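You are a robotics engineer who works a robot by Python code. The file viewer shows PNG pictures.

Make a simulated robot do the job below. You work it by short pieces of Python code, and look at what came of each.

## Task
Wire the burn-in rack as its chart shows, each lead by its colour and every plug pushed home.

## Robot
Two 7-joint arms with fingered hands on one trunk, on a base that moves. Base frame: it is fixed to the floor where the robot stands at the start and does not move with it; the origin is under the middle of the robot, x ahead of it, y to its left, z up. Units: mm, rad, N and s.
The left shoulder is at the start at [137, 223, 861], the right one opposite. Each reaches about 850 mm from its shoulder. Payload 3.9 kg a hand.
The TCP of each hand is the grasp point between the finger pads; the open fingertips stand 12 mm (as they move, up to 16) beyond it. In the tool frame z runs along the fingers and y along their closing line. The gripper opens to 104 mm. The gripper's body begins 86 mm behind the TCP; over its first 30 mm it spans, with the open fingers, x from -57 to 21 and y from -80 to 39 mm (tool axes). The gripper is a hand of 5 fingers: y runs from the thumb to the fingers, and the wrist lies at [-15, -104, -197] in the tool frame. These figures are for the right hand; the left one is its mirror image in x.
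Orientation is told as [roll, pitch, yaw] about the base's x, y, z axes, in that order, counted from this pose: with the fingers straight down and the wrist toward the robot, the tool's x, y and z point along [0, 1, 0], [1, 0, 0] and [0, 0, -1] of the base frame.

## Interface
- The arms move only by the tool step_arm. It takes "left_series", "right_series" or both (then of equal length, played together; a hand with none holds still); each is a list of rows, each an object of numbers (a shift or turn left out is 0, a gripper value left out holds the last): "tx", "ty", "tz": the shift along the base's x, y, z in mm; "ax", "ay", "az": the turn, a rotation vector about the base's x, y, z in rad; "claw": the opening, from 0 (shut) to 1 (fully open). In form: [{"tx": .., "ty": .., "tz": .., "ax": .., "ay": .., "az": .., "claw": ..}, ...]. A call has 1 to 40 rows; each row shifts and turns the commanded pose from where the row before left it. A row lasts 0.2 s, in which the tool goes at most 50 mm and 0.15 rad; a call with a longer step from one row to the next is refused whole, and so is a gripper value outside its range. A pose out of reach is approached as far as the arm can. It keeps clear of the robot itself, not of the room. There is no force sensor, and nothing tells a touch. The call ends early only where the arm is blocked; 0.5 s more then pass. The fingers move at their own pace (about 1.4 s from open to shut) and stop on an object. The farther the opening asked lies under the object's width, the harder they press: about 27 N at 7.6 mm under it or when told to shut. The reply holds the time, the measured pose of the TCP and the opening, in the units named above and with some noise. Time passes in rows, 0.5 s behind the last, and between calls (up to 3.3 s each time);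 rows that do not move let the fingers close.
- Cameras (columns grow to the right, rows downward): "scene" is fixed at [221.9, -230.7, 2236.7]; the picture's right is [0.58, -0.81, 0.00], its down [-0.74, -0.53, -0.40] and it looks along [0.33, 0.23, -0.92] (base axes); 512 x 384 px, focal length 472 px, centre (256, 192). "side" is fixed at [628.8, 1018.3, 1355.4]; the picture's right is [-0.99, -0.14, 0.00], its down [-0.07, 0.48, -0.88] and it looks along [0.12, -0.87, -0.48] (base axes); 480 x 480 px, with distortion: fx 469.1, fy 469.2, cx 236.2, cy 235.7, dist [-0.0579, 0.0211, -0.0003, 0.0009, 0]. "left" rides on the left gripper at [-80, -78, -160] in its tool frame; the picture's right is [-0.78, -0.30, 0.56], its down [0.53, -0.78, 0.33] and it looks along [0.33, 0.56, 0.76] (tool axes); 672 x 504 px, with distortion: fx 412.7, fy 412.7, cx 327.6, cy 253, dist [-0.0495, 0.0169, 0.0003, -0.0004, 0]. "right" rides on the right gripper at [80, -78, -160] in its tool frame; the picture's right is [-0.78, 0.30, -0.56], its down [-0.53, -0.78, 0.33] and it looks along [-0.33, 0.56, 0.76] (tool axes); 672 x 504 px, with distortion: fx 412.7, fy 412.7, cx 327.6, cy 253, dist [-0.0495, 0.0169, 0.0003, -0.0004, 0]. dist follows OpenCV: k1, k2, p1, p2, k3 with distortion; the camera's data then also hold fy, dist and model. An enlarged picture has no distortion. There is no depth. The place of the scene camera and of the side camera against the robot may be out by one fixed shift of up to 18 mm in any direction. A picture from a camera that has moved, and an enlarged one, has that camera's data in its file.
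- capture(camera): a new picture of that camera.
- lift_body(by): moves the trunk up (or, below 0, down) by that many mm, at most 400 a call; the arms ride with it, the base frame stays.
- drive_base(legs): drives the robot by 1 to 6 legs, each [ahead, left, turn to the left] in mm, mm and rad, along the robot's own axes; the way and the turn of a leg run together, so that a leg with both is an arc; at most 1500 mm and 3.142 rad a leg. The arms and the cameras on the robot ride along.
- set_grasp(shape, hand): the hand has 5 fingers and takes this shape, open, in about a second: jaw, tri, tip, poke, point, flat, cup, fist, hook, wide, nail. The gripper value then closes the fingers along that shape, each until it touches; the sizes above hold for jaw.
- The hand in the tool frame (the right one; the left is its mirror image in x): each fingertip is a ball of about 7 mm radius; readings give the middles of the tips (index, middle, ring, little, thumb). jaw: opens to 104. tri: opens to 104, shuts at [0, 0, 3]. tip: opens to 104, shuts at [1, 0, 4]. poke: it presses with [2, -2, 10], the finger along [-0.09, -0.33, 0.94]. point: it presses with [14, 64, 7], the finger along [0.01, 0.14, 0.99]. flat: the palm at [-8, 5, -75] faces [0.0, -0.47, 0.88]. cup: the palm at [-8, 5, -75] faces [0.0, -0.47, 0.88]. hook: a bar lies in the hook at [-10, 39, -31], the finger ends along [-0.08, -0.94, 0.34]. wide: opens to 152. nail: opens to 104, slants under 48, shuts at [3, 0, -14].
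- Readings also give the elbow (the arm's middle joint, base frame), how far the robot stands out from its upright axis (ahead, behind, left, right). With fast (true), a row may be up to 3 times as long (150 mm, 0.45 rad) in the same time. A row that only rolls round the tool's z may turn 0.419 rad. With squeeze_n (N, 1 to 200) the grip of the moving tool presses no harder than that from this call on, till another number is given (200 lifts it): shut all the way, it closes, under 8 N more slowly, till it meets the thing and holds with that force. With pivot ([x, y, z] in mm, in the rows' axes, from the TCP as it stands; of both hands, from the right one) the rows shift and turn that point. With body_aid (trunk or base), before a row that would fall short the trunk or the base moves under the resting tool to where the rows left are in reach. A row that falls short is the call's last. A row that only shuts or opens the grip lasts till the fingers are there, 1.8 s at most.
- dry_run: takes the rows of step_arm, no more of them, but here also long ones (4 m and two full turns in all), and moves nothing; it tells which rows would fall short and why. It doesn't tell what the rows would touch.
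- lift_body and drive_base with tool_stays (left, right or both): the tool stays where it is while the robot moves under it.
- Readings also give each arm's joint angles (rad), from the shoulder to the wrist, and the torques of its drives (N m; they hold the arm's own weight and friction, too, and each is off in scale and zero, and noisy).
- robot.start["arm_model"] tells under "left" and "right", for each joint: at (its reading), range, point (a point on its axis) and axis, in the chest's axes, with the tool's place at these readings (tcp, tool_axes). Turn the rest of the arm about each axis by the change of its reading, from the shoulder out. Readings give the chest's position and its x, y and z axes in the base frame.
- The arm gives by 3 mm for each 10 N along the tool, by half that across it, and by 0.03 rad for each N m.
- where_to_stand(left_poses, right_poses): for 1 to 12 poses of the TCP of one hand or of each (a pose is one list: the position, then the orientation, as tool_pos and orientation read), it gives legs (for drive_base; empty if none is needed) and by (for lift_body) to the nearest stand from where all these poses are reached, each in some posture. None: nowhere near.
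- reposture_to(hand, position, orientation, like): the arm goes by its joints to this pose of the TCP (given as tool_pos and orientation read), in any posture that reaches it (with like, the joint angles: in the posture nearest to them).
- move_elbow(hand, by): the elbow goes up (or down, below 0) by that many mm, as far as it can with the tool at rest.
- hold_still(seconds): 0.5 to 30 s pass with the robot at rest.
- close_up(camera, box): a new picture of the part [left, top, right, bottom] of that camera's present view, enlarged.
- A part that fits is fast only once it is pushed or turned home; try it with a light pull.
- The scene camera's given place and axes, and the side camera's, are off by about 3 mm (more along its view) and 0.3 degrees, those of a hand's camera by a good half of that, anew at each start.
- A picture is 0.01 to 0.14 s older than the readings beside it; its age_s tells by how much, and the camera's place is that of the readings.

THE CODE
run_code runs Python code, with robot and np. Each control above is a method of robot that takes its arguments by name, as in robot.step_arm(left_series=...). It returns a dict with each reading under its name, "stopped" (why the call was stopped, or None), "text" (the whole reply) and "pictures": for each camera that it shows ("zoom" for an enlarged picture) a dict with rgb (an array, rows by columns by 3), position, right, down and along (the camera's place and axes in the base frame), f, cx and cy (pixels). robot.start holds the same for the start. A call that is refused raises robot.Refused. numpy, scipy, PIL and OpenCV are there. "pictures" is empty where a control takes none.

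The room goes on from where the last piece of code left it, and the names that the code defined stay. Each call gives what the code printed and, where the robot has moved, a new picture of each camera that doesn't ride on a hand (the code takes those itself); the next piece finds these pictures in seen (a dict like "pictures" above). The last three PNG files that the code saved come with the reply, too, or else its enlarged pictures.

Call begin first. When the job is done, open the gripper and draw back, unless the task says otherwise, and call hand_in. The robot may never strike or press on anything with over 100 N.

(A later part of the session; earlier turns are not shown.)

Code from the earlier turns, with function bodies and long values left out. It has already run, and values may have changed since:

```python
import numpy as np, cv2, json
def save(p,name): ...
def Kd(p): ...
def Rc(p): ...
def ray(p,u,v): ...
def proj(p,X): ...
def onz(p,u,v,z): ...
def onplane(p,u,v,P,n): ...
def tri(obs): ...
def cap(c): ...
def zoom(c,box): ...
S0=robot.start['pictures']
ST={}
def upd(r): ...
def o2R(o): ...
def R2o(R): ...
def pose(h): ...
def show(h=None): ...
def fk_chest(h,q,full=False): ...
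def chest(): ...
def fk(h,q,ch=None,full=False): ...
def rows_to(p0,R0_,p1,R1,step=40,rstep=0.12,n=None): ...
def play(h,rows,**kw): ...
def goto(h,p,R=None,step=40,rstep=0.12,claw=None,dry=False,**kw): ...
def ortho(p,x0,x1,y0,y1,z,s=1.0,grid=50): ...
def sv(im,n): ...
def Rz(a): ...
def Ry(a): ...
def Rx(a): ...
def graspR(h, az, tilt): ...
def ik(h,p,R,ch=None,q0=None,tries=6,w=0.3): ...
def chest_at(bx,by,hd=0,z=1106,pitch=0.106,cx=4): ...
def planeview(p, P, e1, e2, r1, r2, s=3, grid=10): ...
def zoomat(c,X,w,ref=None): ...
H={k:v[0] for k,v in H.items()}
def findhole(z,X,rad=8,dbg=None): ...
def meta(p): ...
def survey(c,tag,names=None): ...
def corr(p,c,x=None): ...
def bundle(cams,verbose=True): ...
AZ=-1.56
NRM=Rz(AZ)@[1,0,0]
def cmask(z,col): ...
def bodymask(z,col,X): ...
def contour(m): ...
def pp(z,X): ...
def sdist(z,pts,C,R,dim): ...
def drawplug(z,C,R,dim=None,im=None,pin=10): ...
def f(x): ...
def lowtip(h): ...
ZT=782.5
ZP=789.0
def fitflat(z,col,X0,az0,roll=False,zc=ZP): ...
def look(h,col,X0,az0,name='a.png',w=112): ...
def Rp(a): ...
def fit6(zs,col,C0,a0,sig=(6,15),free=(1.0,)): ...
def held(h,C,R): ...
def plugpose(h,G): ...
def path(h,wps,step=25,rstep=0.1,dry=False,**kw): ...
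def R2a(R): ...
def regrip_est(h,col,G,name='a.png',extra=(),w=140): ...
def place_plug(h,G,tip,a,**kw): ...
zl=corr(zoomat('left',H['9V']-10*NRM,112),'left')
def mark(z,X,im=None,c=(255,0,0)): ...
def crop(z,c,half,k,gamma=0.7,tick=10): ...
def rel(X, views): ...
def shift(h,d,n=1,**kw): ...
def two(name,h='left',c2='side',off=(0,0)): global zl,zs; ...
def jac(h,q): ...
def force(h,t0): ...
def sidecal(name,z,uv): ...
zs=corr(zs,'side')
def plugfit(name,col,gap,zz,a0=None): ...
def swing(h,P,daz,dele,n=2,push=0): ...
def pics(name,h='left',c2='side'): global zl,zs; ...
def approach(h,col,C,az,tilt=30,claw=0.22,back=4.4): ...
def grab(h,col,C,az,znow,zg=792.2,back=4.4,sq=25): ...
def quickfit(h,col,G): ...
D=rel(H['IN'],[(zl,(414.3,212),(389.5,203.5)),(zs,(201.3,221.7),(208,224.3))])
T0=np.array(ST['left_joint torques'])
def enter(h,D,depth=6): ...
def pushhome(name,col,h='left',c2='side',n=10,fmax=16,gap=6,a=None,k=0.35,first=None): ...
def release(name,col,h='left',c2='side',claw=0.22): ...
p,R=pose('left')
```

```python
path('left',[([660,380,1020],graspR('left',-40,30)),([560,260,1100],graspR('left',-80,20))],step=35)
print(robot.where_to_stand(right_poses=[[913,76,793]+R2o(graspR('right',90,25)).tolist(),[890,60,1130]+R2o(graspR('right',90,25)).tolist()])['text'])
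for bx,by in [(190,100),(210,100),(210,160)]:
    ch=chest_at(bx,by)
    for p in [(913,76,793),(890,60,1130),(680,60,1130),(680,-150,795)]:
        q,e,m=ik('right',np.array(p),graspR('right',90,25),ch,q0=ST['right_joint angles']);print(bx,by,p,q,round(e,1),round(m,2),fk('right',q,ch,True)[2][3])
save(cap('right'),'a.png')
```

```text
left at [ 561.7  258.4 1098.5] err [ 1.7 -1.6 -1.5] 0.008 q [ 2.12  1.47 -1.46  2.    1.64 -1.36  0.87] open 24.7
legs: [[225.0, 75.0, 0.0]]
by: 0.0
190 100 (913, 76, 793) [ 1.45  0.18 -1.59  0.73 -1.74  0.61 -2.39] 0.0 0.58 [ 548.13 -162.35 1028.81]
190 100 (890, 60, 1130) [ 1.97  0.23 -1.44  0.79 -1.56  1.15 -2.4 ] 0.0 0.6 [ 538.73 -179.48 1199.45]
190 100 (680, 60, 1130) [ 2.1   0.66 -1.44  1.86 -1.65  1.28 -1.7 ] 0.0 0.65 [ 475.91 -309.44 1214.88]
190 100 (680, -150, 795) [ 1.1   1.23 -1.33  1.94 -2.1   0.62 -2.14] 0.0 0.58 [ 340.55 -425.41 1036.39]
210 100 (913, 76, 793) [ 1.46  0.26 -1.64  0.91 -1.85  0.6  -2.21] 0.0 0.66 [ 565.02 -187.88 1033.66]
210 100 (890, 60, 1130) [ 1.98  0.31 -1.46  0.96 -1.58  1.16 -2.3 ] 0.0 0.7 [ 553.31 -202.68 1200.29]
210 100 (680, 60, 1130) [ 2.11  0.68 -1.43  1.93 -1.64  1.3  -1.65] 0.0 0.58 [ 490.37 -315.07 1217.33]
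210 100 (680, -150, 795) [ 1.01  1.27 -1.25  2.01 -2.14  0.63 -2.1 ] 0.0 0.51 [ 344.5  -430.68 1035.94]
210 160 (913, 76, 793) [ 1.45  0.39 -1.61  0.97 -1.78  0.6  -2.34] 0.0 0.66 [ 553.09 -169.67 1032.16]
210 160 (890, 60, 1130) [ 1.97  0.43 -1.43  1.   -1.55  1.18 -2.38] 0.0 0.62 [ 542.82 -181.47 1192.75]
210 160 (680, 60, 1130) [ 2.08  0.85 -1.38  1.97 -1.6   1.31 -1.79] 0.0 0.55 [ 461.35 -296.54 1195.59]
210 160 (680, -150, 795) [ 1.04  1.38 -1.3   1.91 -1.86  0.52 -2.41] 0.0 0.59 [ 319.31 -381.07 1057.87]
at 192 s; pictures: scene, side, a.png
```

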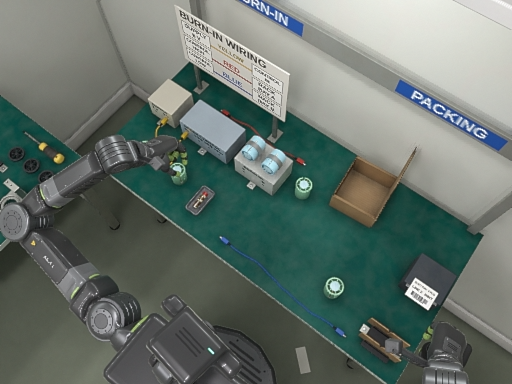

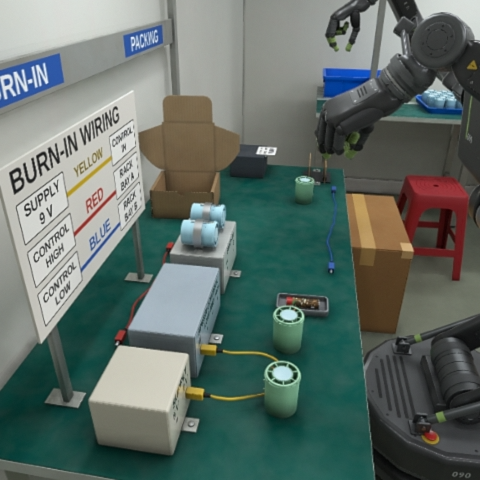

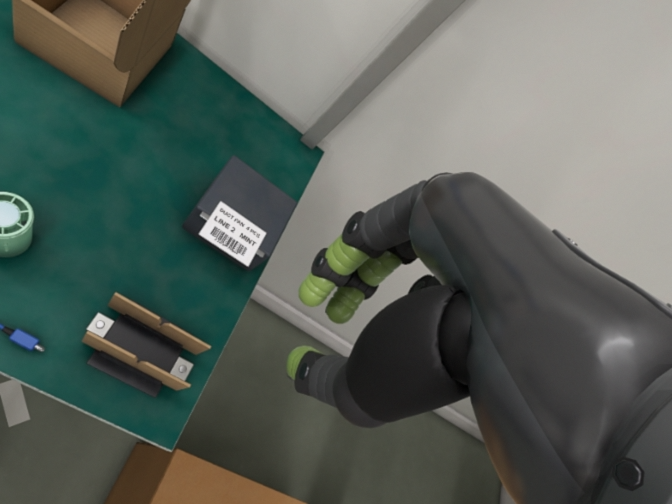

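```python
r=upd(robot.drive_base(legs=[[0,172,0],[75,0,0]]));print(ST['robot x, y, heading'],ST['stands out'])
upd(robot.set_grasp(shape='tip',hand='right'))
goto('right',[760,-30,1080],graspR('right',90,25),claw=0.24,step=30)
goto('right',[880,60,980],graspR('right',90,25),step=25)
upd(robot.hold_still(seconds=0.5))
Ra=cap('right');save(Ra,'a.png')
save(zoom('side',[100,130,300,330]),'b.png')
```

```text
[209.7, 84.9, -0.001] [475.0, 403.0, 613.0, 605.0]
right at [ 763.6  -28.8 1076.5] [0.43, 0.008, 0.004] err [ 3.6  1.2 -3.5] 0.011 q [ 1.88  0.78 -1.41  1.74 -1.71  1.18 -1.98]
right at [877.8  60.1 982. ] [0.439, -0.003, -0.001] err [-2.2  0.1  2. ] 0.004 q [ 1.7   0.39 -1.48  1.23 -1.85  0.96 -2.09]
at 202 s; pictures: scene, side, a.png, b.png
```

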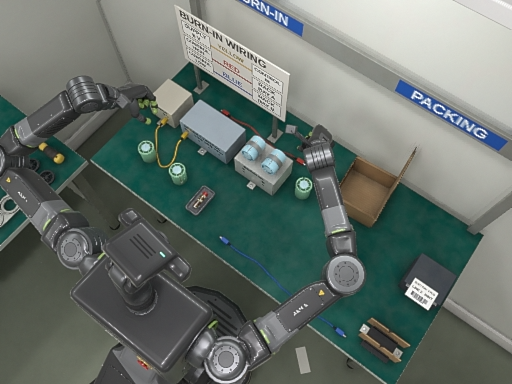

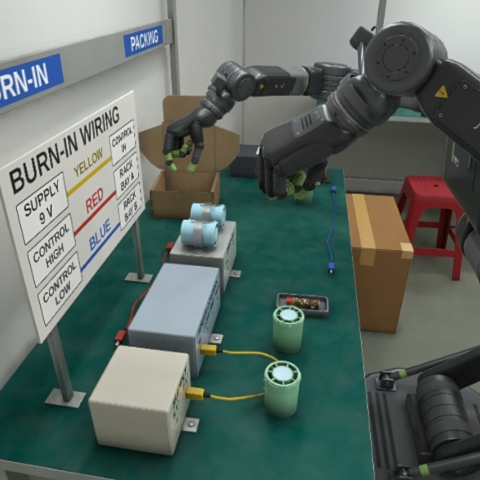

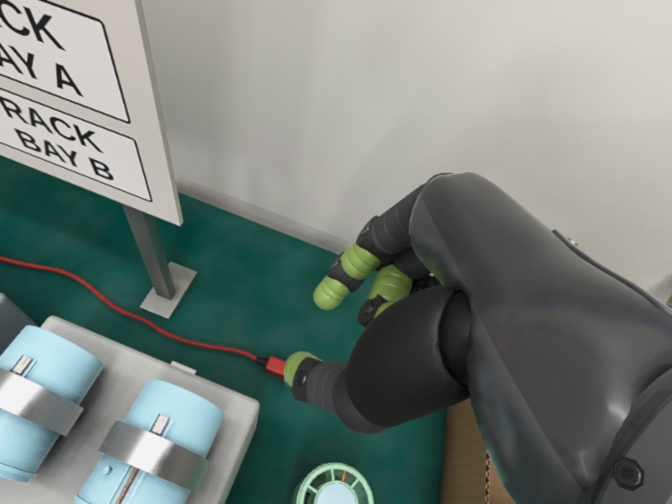

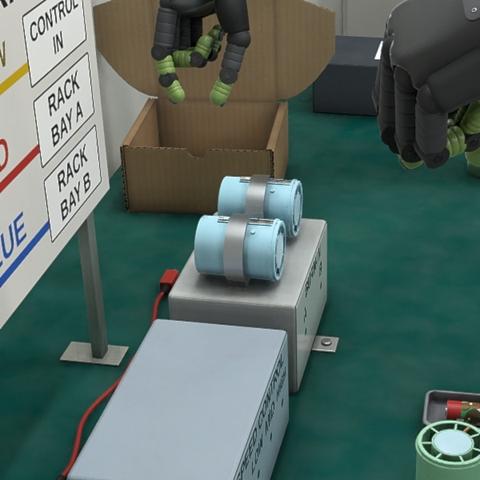

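```python
goto('right',[912,55,870],graspR('right',90,25),step=20)
upd(robot.hold_still(seconds=0.5))
C,az=look('right','r',[913,76,ZP],-90,'a.png')
save(zoom('side',[100,110,300,310]),'b.png')
save(zoom('scene',[230,110,390,230]),'c.png')
```

```text
right at [911.1  55.5 870.3] [0.439, -0.001, -0.001] err [-0.9  0.5  0.3] 0.003 q [ 1.52  0.3  -1.51  1.   -1.87  0.76 -2.21]
plug [913.31  76.88 789.  ] -91.5 res 0.11
at 204 s; pictures: scene, side, a.png, b.png, c.png
```

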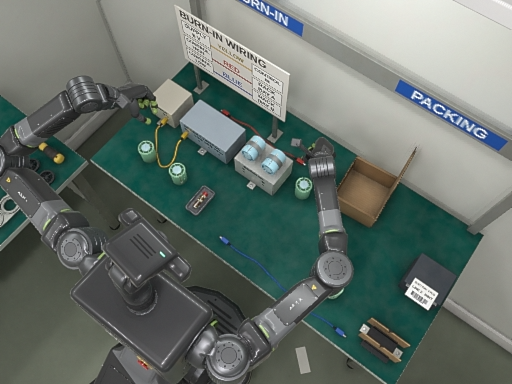

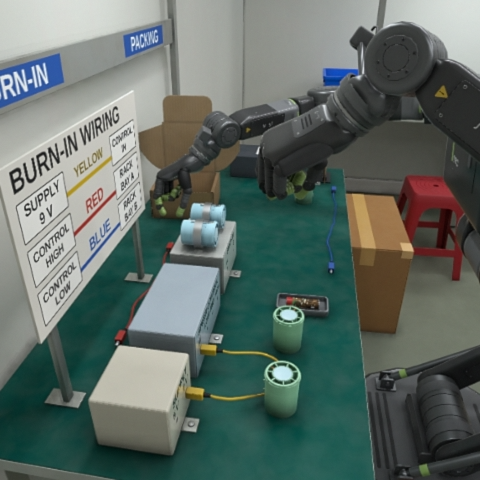

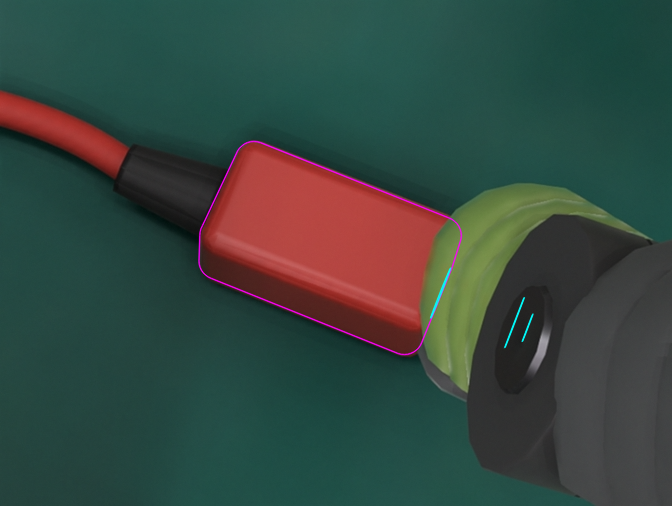

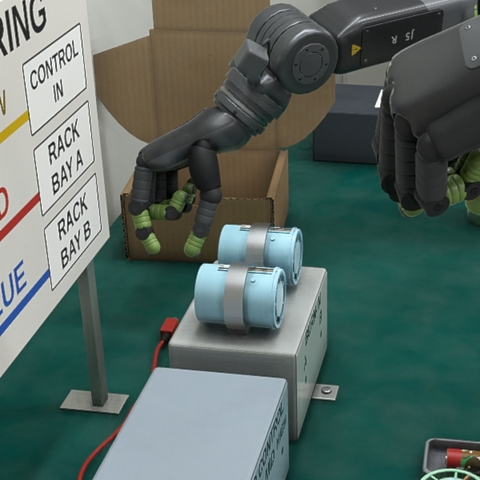

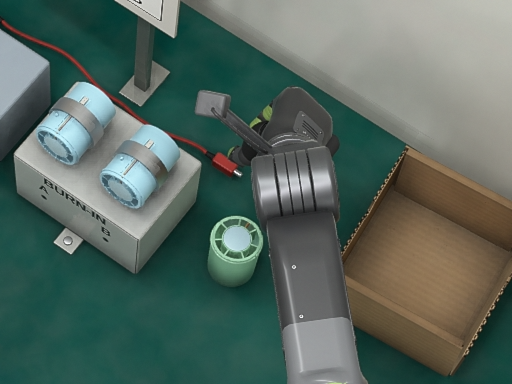

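```python
az=88.5
goto('right',C+Rz(az)@[-2,0,36],graspR('right',az,25),step=15);za=pose('right')[0][2]-22
C,az=look('right','r',C,az,'a.png')
p,R=pose('right');tg=C+Rz(az)@[-2,0,0];tg[2]=p[2]-22
goto('right',tg,graspR('right',az,25),step=10);zb=pose('right')[0][2]
C,az=look('right','r',C,az,'a.png');print(za,zb,lowtip('right'),ST['right_joint torques'])
save(zoom('side',[120,130,260,270]),'b.png')
```

```text
right at [913.1  75.2 824.8] [0.439, 0.002, -0.027] err [-0.15  0.31 -0.2 ] 0.003 q [ 1.46  0.23 -1.54  0.92 -1.94  0.69 -2.16]
plug [913.6   74.89 789.  ] 88.6 res 0.09
right at [914.4  72.2 803.2] [0.436, 0.0, -0.025] err [ 0.85 -0.69  0.4 ] 0.0 q [ 1.43  0.21 -1.55  0.87 -1.94  0.65 -2.19]
plug [913.55  76.93 789.  ] 89.3 res 0.08
802.8 803.2 [[933.44  73.61 800.33]
 [894.45  74.34 801.1 ]] [17.82, -0.95, 5.25, 0.78, -0.14, -0.88, -0.01]
at 207 s; pictures: scene, side, a.png, b.png
```

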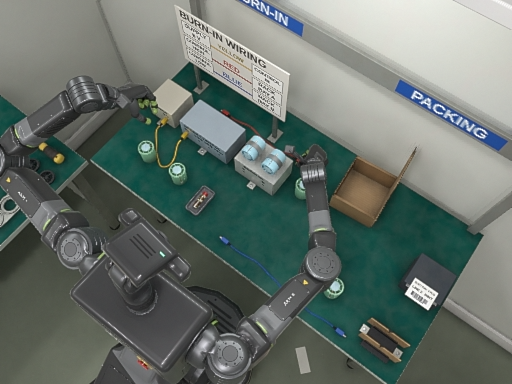

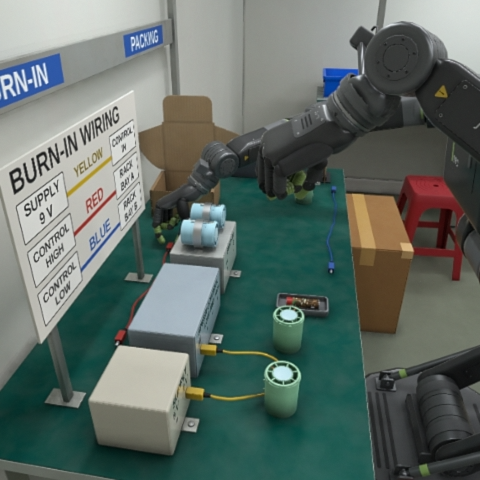

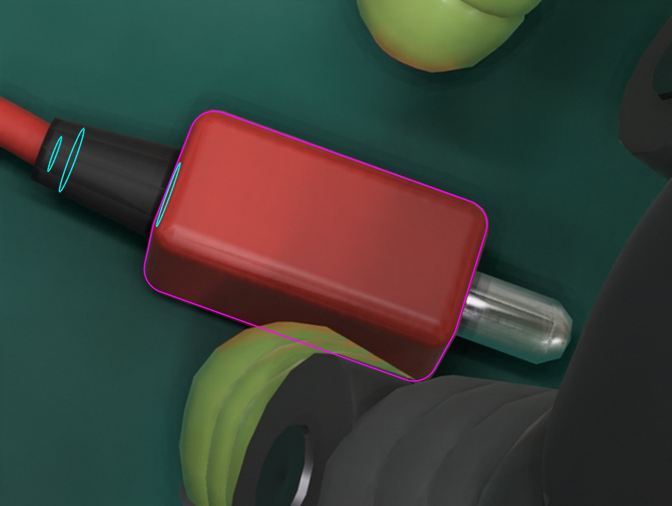

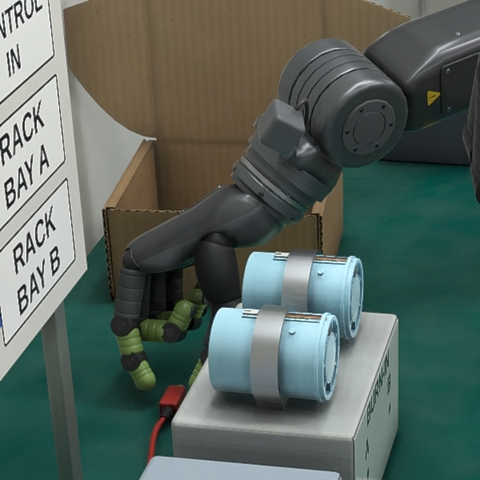

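```python
GR=grab('right','r',C,az,803.0,zg=792.3,back=2.0,sq=20)
```

```text
[914.8  74.3 793.5] [18.1, 0.0, 4.67, 1.41, -0.24, -0.69, 0.09] [790.59 791.44]
plug [915.08  75.45 789.  ] 93.6 res 0.13
held [915.02  75.91 813.93] [91.25 -1.9   2.  ] in tool [0.52 0.68 2.75] cost 45.5 open 5.7
at 212 s; pictures: scene, side, a.png, b.png
```

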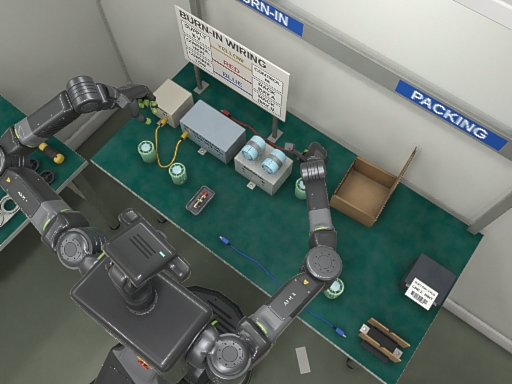

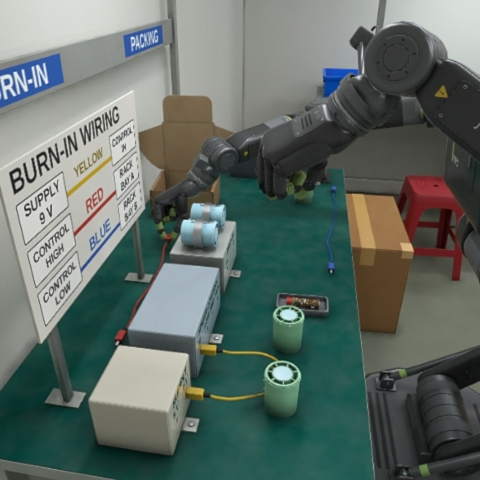

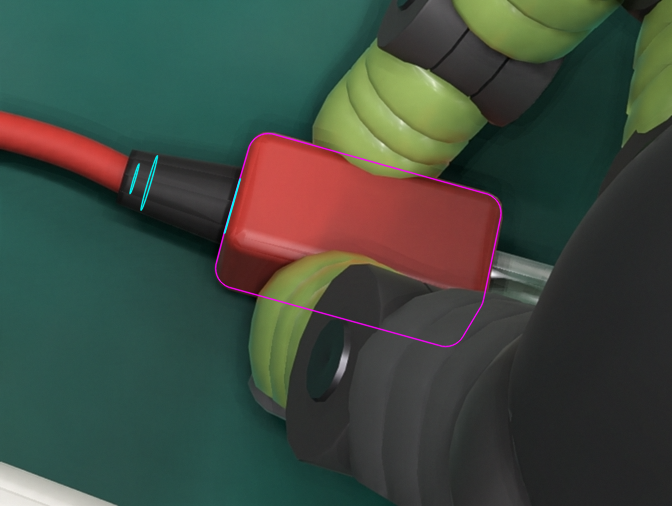

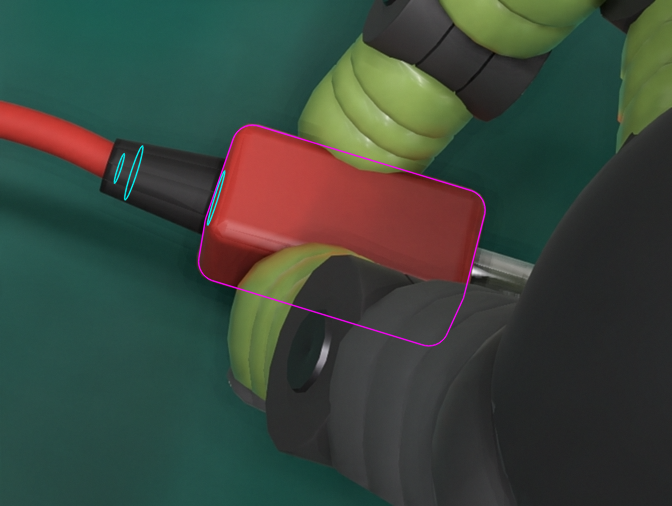

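```python
path('right',[([908,68,900],None),([900,45,1010],None)],step=15)
save(zoom('side',[60,90,300,360]),'a.png');save(cap('right'),'b.png')
```

```text
right at [ 900.    45.  1009.7] err [ 0.   0.  -0.3] 0.0 q [ 1.74  0.35 -1.45  1.09 -1.78  1.   -2.18] open 6.5
at 217 s; pictures: scene, side, a.png, b.png
```

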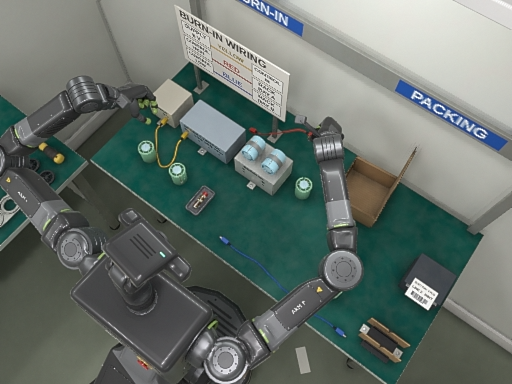

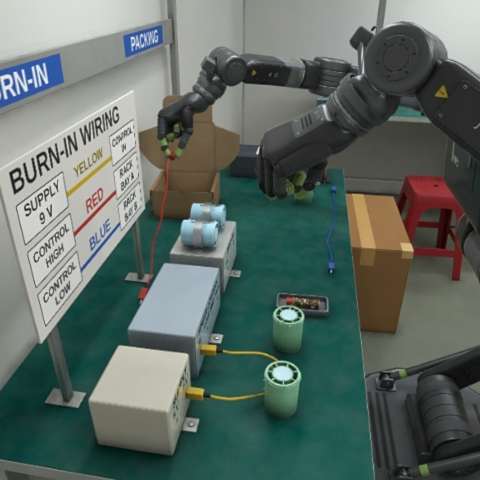

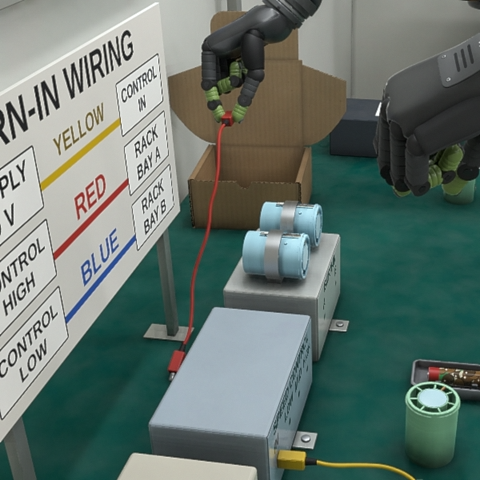

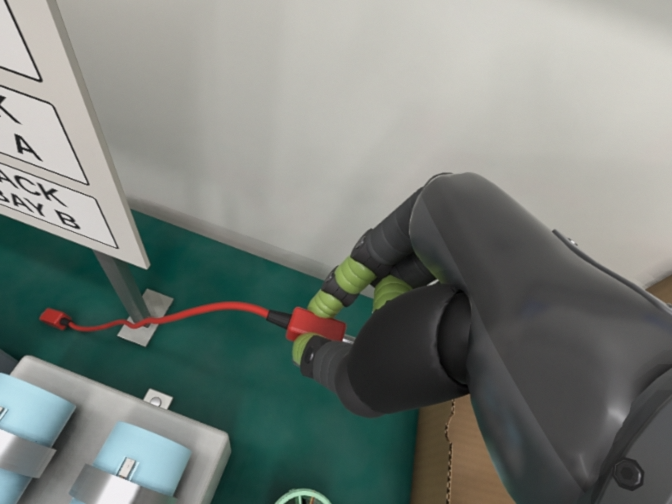

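```python
path('right',[([897,20,1100],None),([890,-25,1160],None),([880,-35,1225],None)],step=12)
upd(robot.hold_still(seconds=1))
save(zoom('side',[100,0,340,300]),'a.png')
path('right',[([690,-35,1225],None)],step=14)
upd(robot.hold_still(seconds=1))
save(zoom('side',[100,0,380,300]),'b.png');save(cap('right'),'c.png')
```

```text
right at [ 879.9  -33.9 1227.2] err [-0.1  1.1  2.2] 0.002 q [ 2.08  0.32 -1.3   0.74 -1.57  1.36 -2.5 ] open 6.5
right at [ 689.5  -35.5 1223.4] err [-0.5 -0.5 -1.6] 0.002 q [ 2.13  0.76 -1.24  1.72 -1.52  1.49 -1.92] open 6.5
at 228 s; pictures: scene, side, a.png, b.png, c.png
```

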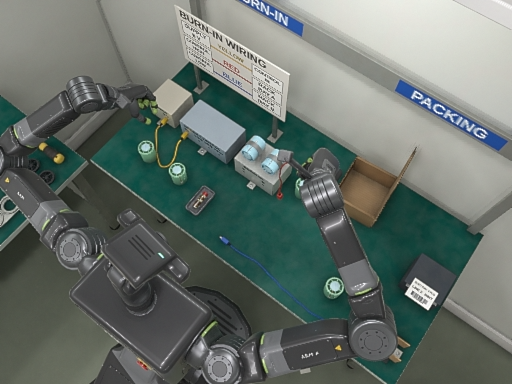

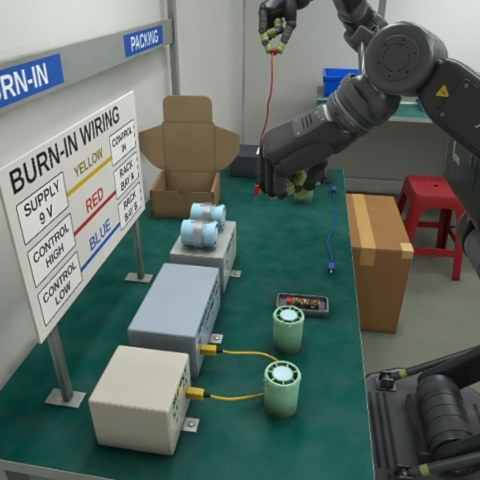

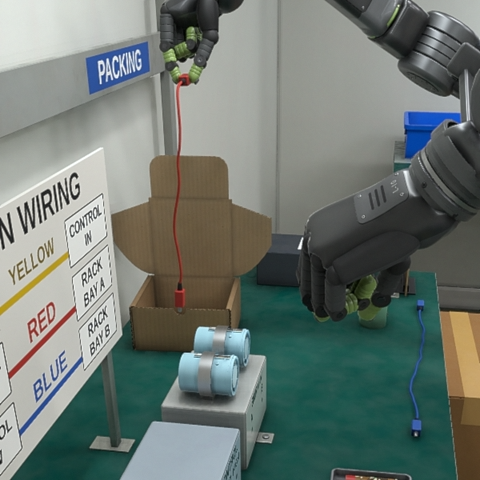

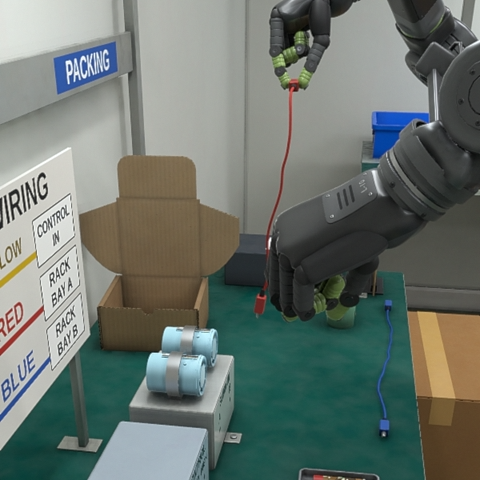

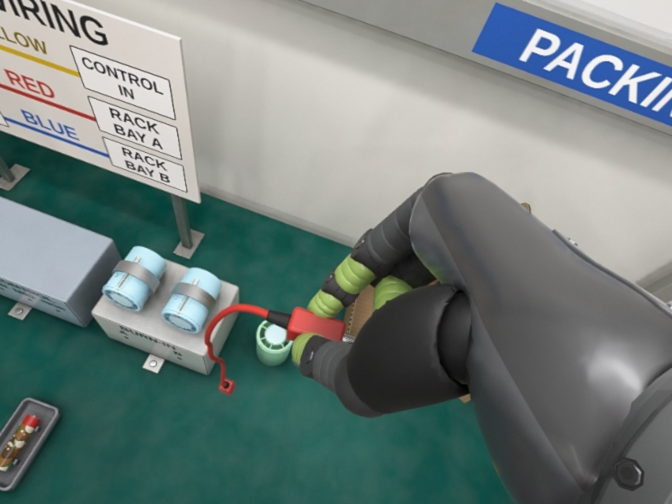

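```python
path('right',[([675,125,1135],None)],step=14)
upd(robot.hold_still(seconds=2))
path('right',[([675,120,1100],None),([675,70,1060],None),([675,0,985],None),([675,-70,900],None),([675,-110,830],None)],step=13)
GR=regrip_est('right','r',GR,'a.png')
save(zoom('scene',[180,140,380,290]),'b.png')
```

```text
right at [ 676.2  123.8 1135.7] err [ 1.2 -1.2  0.7] 0.0 q [ 2.06  0.43 -1.36  1.83 -1.76  1.4  -1.5 ] open 6.1
right at [ 673.1 -111.3  829.5] err [-1.9 -1.3 -0.5] 0.01 q [ 1.46  1.18 -1.68  2.12 -2.33  0.72 -1.72] open 6.1
held [ 673.23 -110.24  827.56] [89.13 -3.68  1.04] in tool [0.16 0.1  2.21] cost 45.3 open 6.1
at 243 s; pictures: scene, side, a.png, b.png
```

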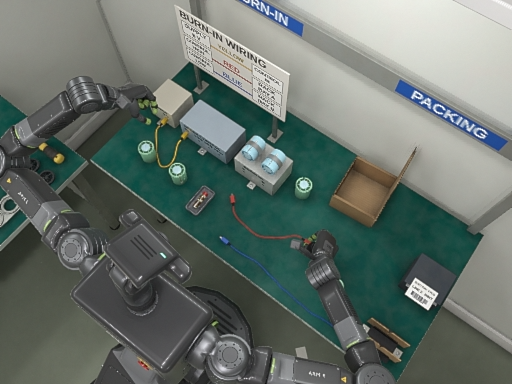

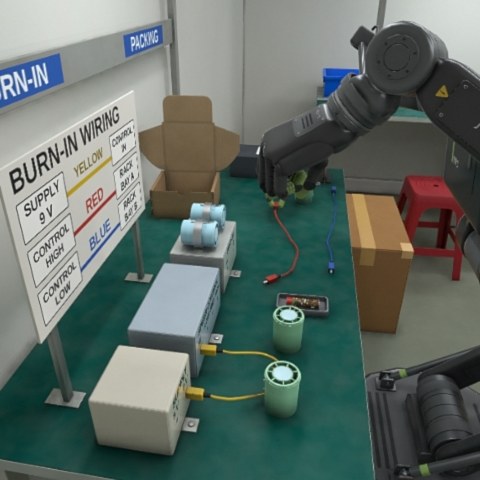

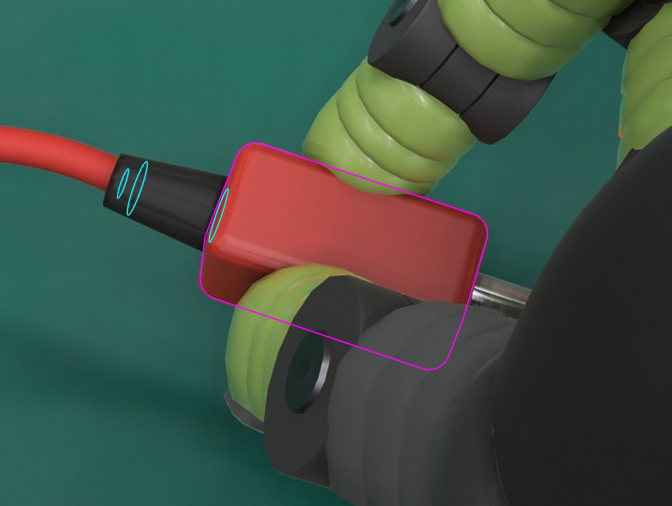

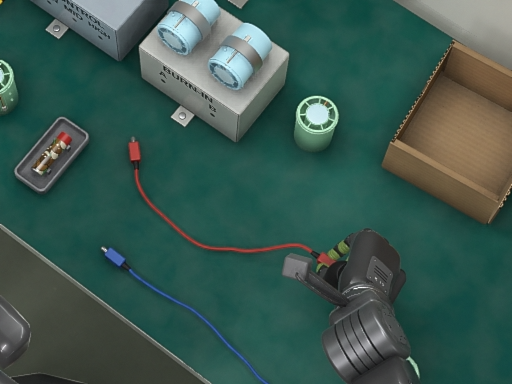

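```python
path('right',[([673,-120,805],None),([673,-120,793],None)],step=8)
play('right',[{'claw':0.25}])
path('right',[([673,-120,830],None),([660,-130,950],None)],step=20)
path('right',[([580,-280,1150],o2R([0,0,0]))],step=35)
r=upd(robot.drive_base(legs=[[-70,0,0],[0,-270,0]]));print(ST['robot x, y, heading'],ST['stands out']);show()
sc=cap('scene');sv(ortho(sc,-300,800,-800,400,250,0.7,100),'a.png')
sv(ortho(sc,450,900,-450,650,ZT,1.0),'b.png')
```

```text
right at [ 673.8 -119.2  795.4] err [0.8 0.8 2.4] 0.001 q [ 1.36  1.17 -1.7   2.07 -2.43  0.64 -1.69] open 6.1
right at [ 658.7 -130.5  947.5] err [-1.3 -0.5 -2.5] 0.002 q [ 1.69  1.3  -1.55  2.22 -1.93  0.92 -1.93] open 24.7
right at [ 581.1 -278.8 1151.2] err [1.1 1.2 1.2] 0.008 q [ 2.12  1.38 -1.18  2.03 -1.51  1.76 -2.49] open 24.7
[137.6, -190.0, -0.004] [473.0, 404.0, 612.0, 611.0]
left [566.4, 156.6, 1099.4] [-0.355, 0.002, 0.176] open 24.7 q [2.121, 1.473, -1.463, 2.004, 1.635, -1.367, 0.869] elbow [221.8, 354.8, 1132.2]
right [510.3, -553.0, 1149.5] [0.005, 0.003, 0.0] open 24.7 q [2.115, 1.374, -1.178, 2.028, -1.513, 1.766, -2.487] elbow [246.7, -731.7, 1154.0]
at 254 s; pictures: scene, side, a.png, b.png
```

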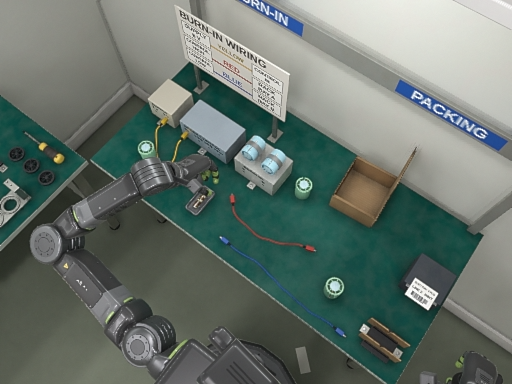

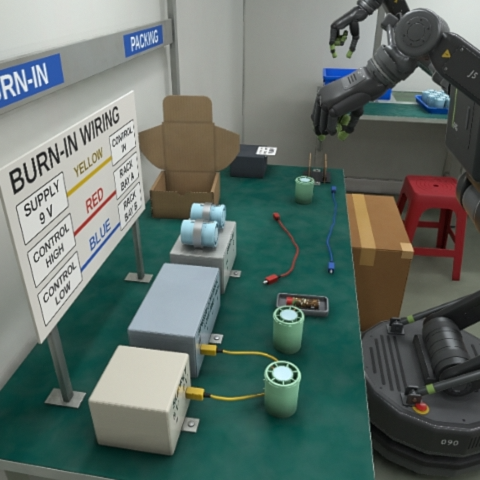

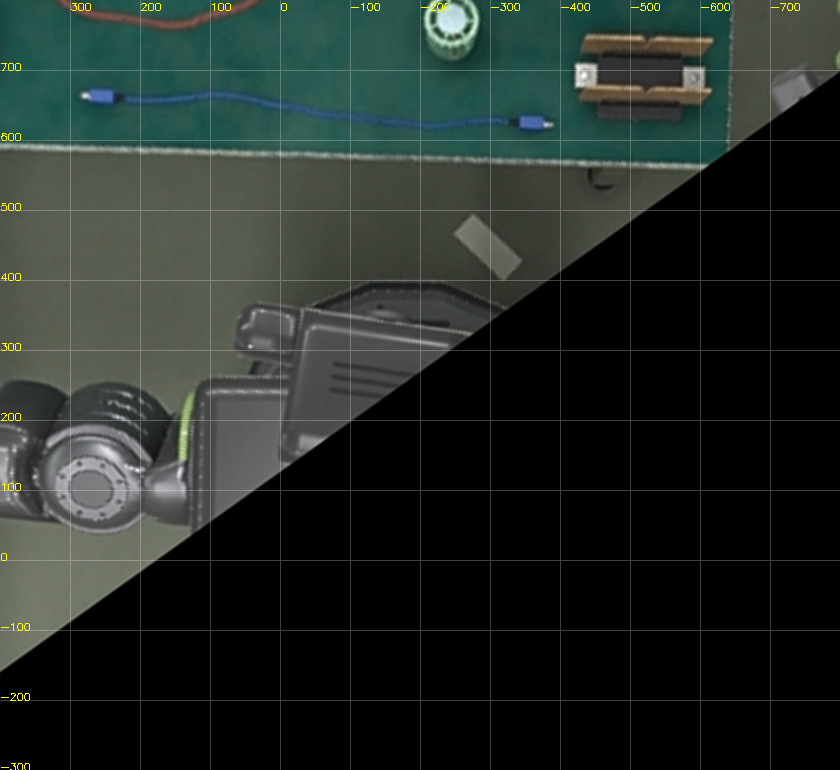

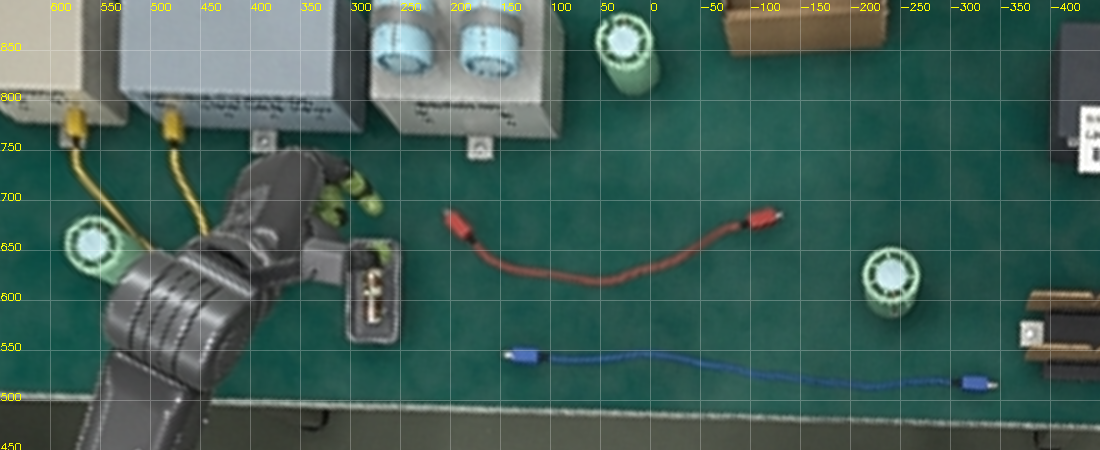

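```python
path('left',[([670,-80,900],graspR('left',-80,30))],step=35)
C,az=look('left','r',[676,-120,ZP],-80,'a.png')
C,az,zn=approach('left','r',C,az)
```

```text
left at [670.8 -81.7 899.1] err [ 0.8 -1.7 -0.9] 0.005 q [ 1.65  0.88 -1.69  1.99  0.86 -0.89  1.73] open 24.7
plug [ 671.1 -121.3  789. ] -73.0 res 0.11
left at [ 664.9 -100.1  850.4] [-0.526, -0.007, 0.296] err [-0.36  2.07 -0.6 ] 0.007 q [ 1.52  0.8  -1.7   2.01  0.6  -1.02  2.01]
plug [ 671.14 -120.77  789.  ] -73.5 res 0.11
left at [ 668.9 -116.5  813.5] [-0.528, 0.006, 0.289] err [-0.99  0.05  1.1 ] 0.008 q [ 1.43  0.73 -1.71  1.94  0.52 -0.98  2.04]
plug [ 672.3  -121.01  789.  ] -74.2 res 0.08
left at [ 673.6 -117.4  801.1] [-0.523, -0.003, 0.282] err [ 1.53 -0.89 -0.4 ] 0.007 q [ 1.42  0.72 -1.73  1.9   0.48 -0.95  2.05]
plug [ 671.49 -120.69  789.  ] -74.4 res 0.14
z est [788.4 789.5 789.1]
at 261 s; pictures: scene, side, a.png
```

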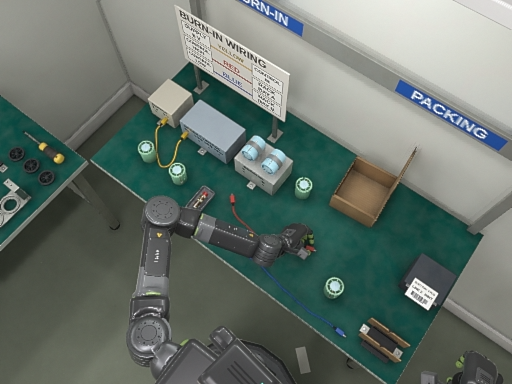

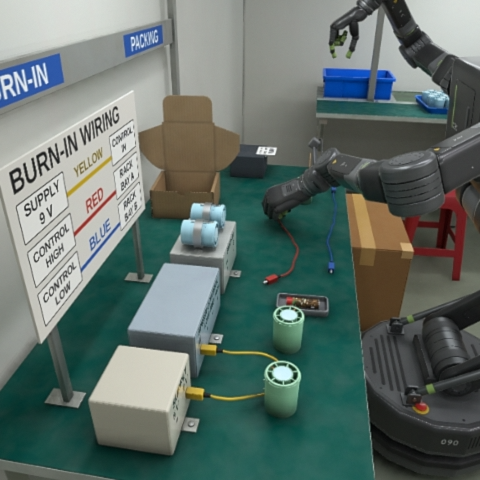

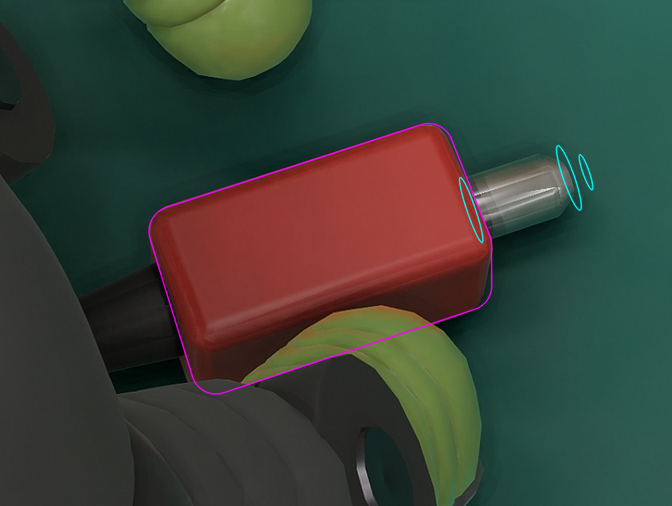

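```python
G=grab('left','r',C,az,zn,zg=792.0)
```

```text
[ 671.5 -115.6  791.8] [13.78, 1.61, 6.44, 2.06, -0.55, 0.07, -0.04] [788.06 790.31]
plug [ 670.54 -122.04  789.  ] -81.4 res 0.17
held [ 670.77 -120.12  812.4 ] [-80.28  -1.84  -0.98] in tool [-2.74 -0.29  7.01] cost 41.1 open 11.5
at 266 s; pictures: scene, side, a.png, b.png
```

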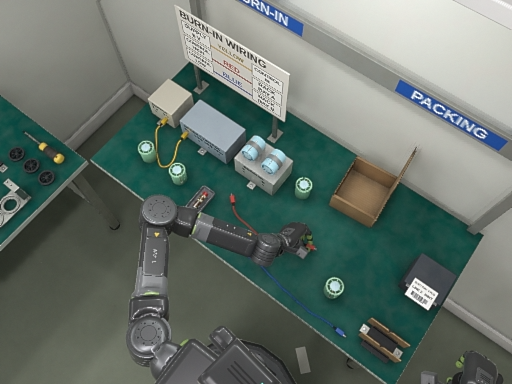

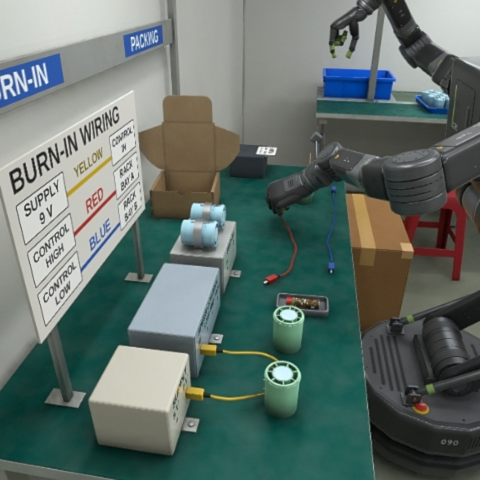

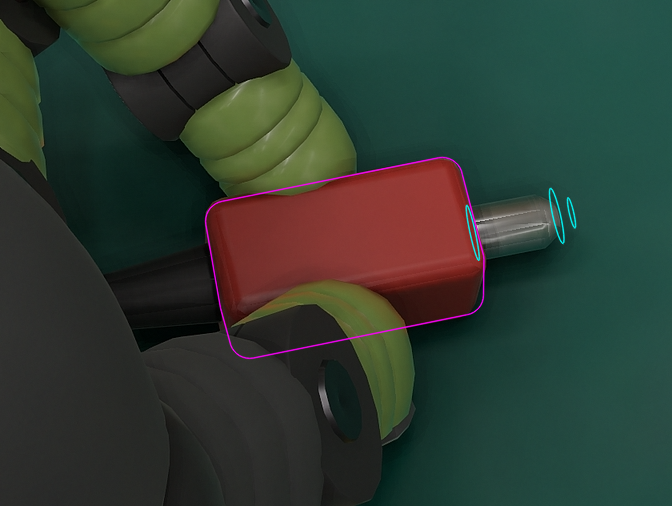

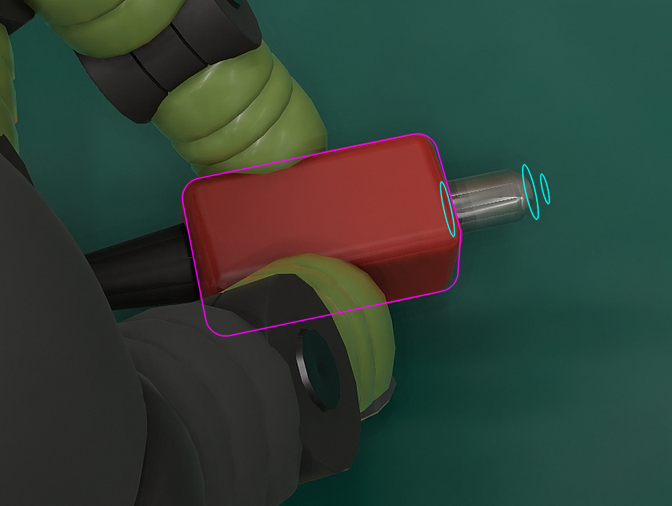

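```python
path('left',[([675,-60,900],None),([675,20,1000],None),([680,90,1075],None),([680,100,1140],None)],step=20)
path('left',[([750,10,1140],graspR('left',-25,30))],step=12,rstep=0.07)
upd(robot.hold_still(seconds=2))
zs=corr(zoomat('side',pose('left')[0],80,S0['side']),'side')
G=regrip_est('left','r',G,'a.png',extra=[zs])
save(zoom('side',[130,60,380,310]),'b.png')
```

```text
left at [ 681.3   98.8 1140.1] err [ 1.3 -1.2  0.1] 0.007 q [ 2.06  1.14 -1.46  1.7   1.57 -1.24  1.07] open 11.5
left at [ 750.5   10.  1139.1] err [ 0.5  0.  -0.9] 0.006 q [ 2.14  0.6  -1.64  1.56  1.15 -1.69  2.16] open 11.5
held [ 755.2     8.17 1134.07] [-28.4   -2.97  -3.76] in tool [-1.88  0.07  6.64] cost 80.6 open 11.5
at 277 s; pictures: scene, side, a.png, b.png
```

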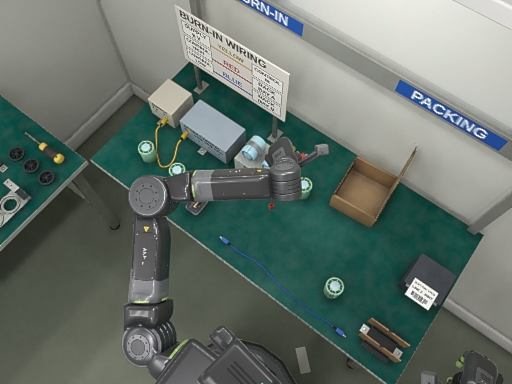

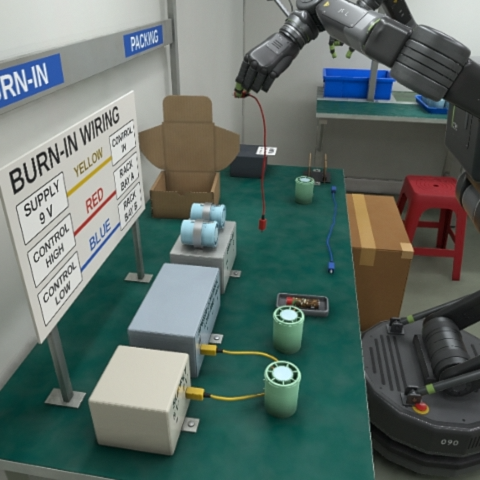

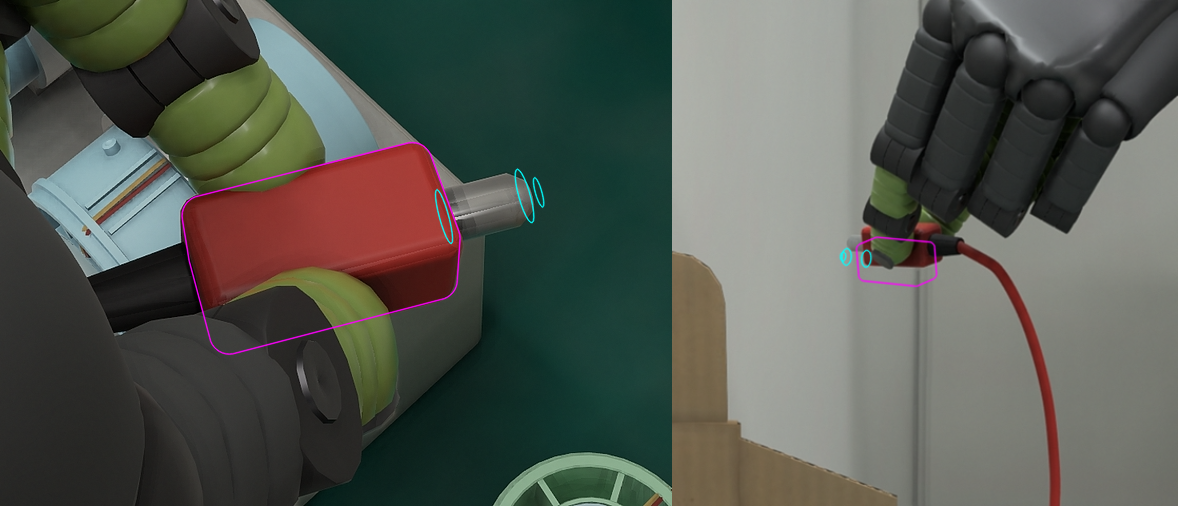

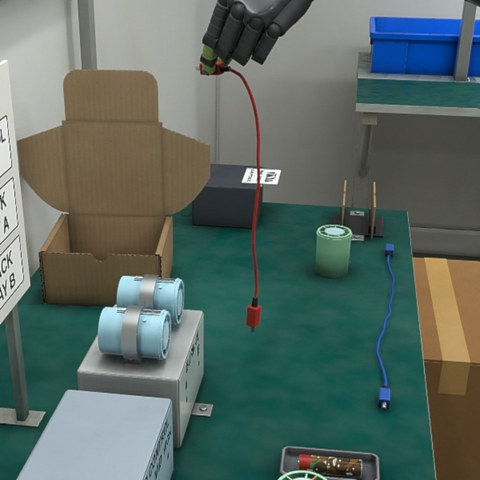

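```python
p,Rt=place_plug('left',G,H['HIGH']-9*NRM,[AZ+1.5,0,R2a(plugpose('left',G)[1])[2]]);print(p,R2o(Rt))
path('left',[([750,0,1118],None),([748,30,1098],graspR('left',-22,30)),([742,110,1050],graspR('left',-15,30)),([735,195,985],graspR('left',-5,30)),([728,270,915],Rt),(p+[0,0,55],Rt)],step=15)
upd(robot.hold_still(seconds=1))
zs=corr(zoomat('side',pose('left')[0],80,S0['side']),'side')
G=regrip_est('left','r',G,'a.png',extra=[zs])
save(zoom('side',[150,150,370,370]),'b.png')
```

```text
[722.85 305.05 824.69] [-0.57 -0.    1.62]
left at [721.6 305.7 880.2] err [-1.25  0.65  0.51] 0.007 q [ 1.78  1.1  -1.93  1.61  0.74 -1.34  2.55] open 11.6
held [727.83 303.43 876.9 ] [ 2.74 -3.4  -1.63] in tool [-3.59 -2.36  6.03] cost 95.1 open 11.6
at 285 s; pictures: scene, side, a.png, b.png
```

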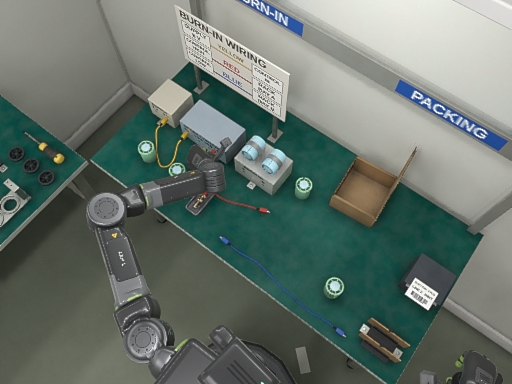

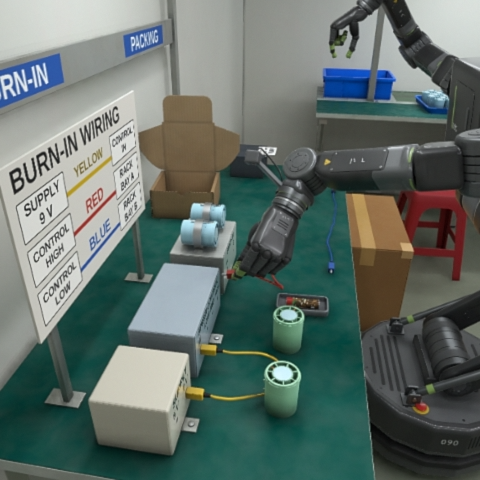

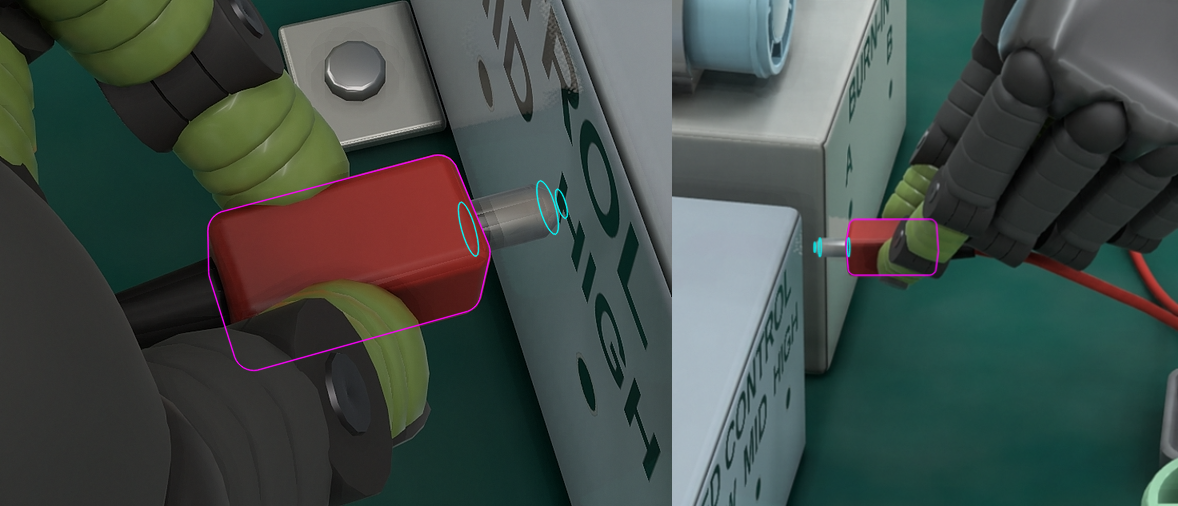

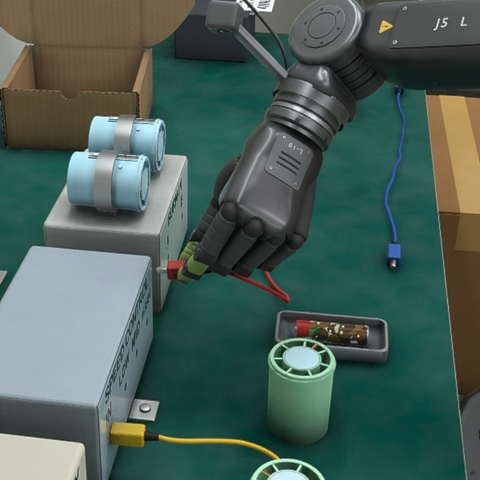

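```python
p,Rt=place_plug('left',G,H['HIGH']-6*NRM+[0,0,0.5],[AZ+3,-0.7,R2a(plugpose('left',G)[1])[2]]);print(p,R2o(Rt))
path('left',[(p+[0,0,20],Rt),(p,Rt)],step=10)
def settle(h,col,G,n=20):
    hist=[]
    for i in range(n):
        upd(robot.hold_still(seconds=0.8));Cf,a,z=quickfit(h,col,G);hist.append(a[0])
        if len(hist)>=4 and np.ptp(hist[-4:])<0.5: break
    print('yaw hist',np.array(hist),a)
settle('left','r',G)
zs=corr(zoomat('side',pose('left')[0],80,S0['side']),'side')
G=regrip_est('left','r',G,'c.png',extra=[zs])
two('HIGH')
```

```text
[724.5  306.85 823.7 ] [-0.62 -0.    1.61]
left at [725.5 307.6 823.9] err [1.   0.75 0.2 ] 0.004 q [ 1.64  1.08 -1.94  1.57  0.62 -1.22  2.68] open 11.2
yaw hist [ 4.38  4.15  4.35  0.47 -0.25 -0.33  3.47  3.47 -0.72 -0.89 -0.9  -1.11] [-1.11  6.28  1.76]
held [730.97 306.18 821.37] [ 2.77 -1.88  1.2 ] in tool [-3.26 -1.73  5.23] cost 102.0 open 11.1
[725.2 307.7 823.7] [12.63, 0.59, 5.97, 0.32, -0.64, -0.29, -0.04] 11.1
at 297 s; pictures: scene, side, c.png, a.png, b.png
```

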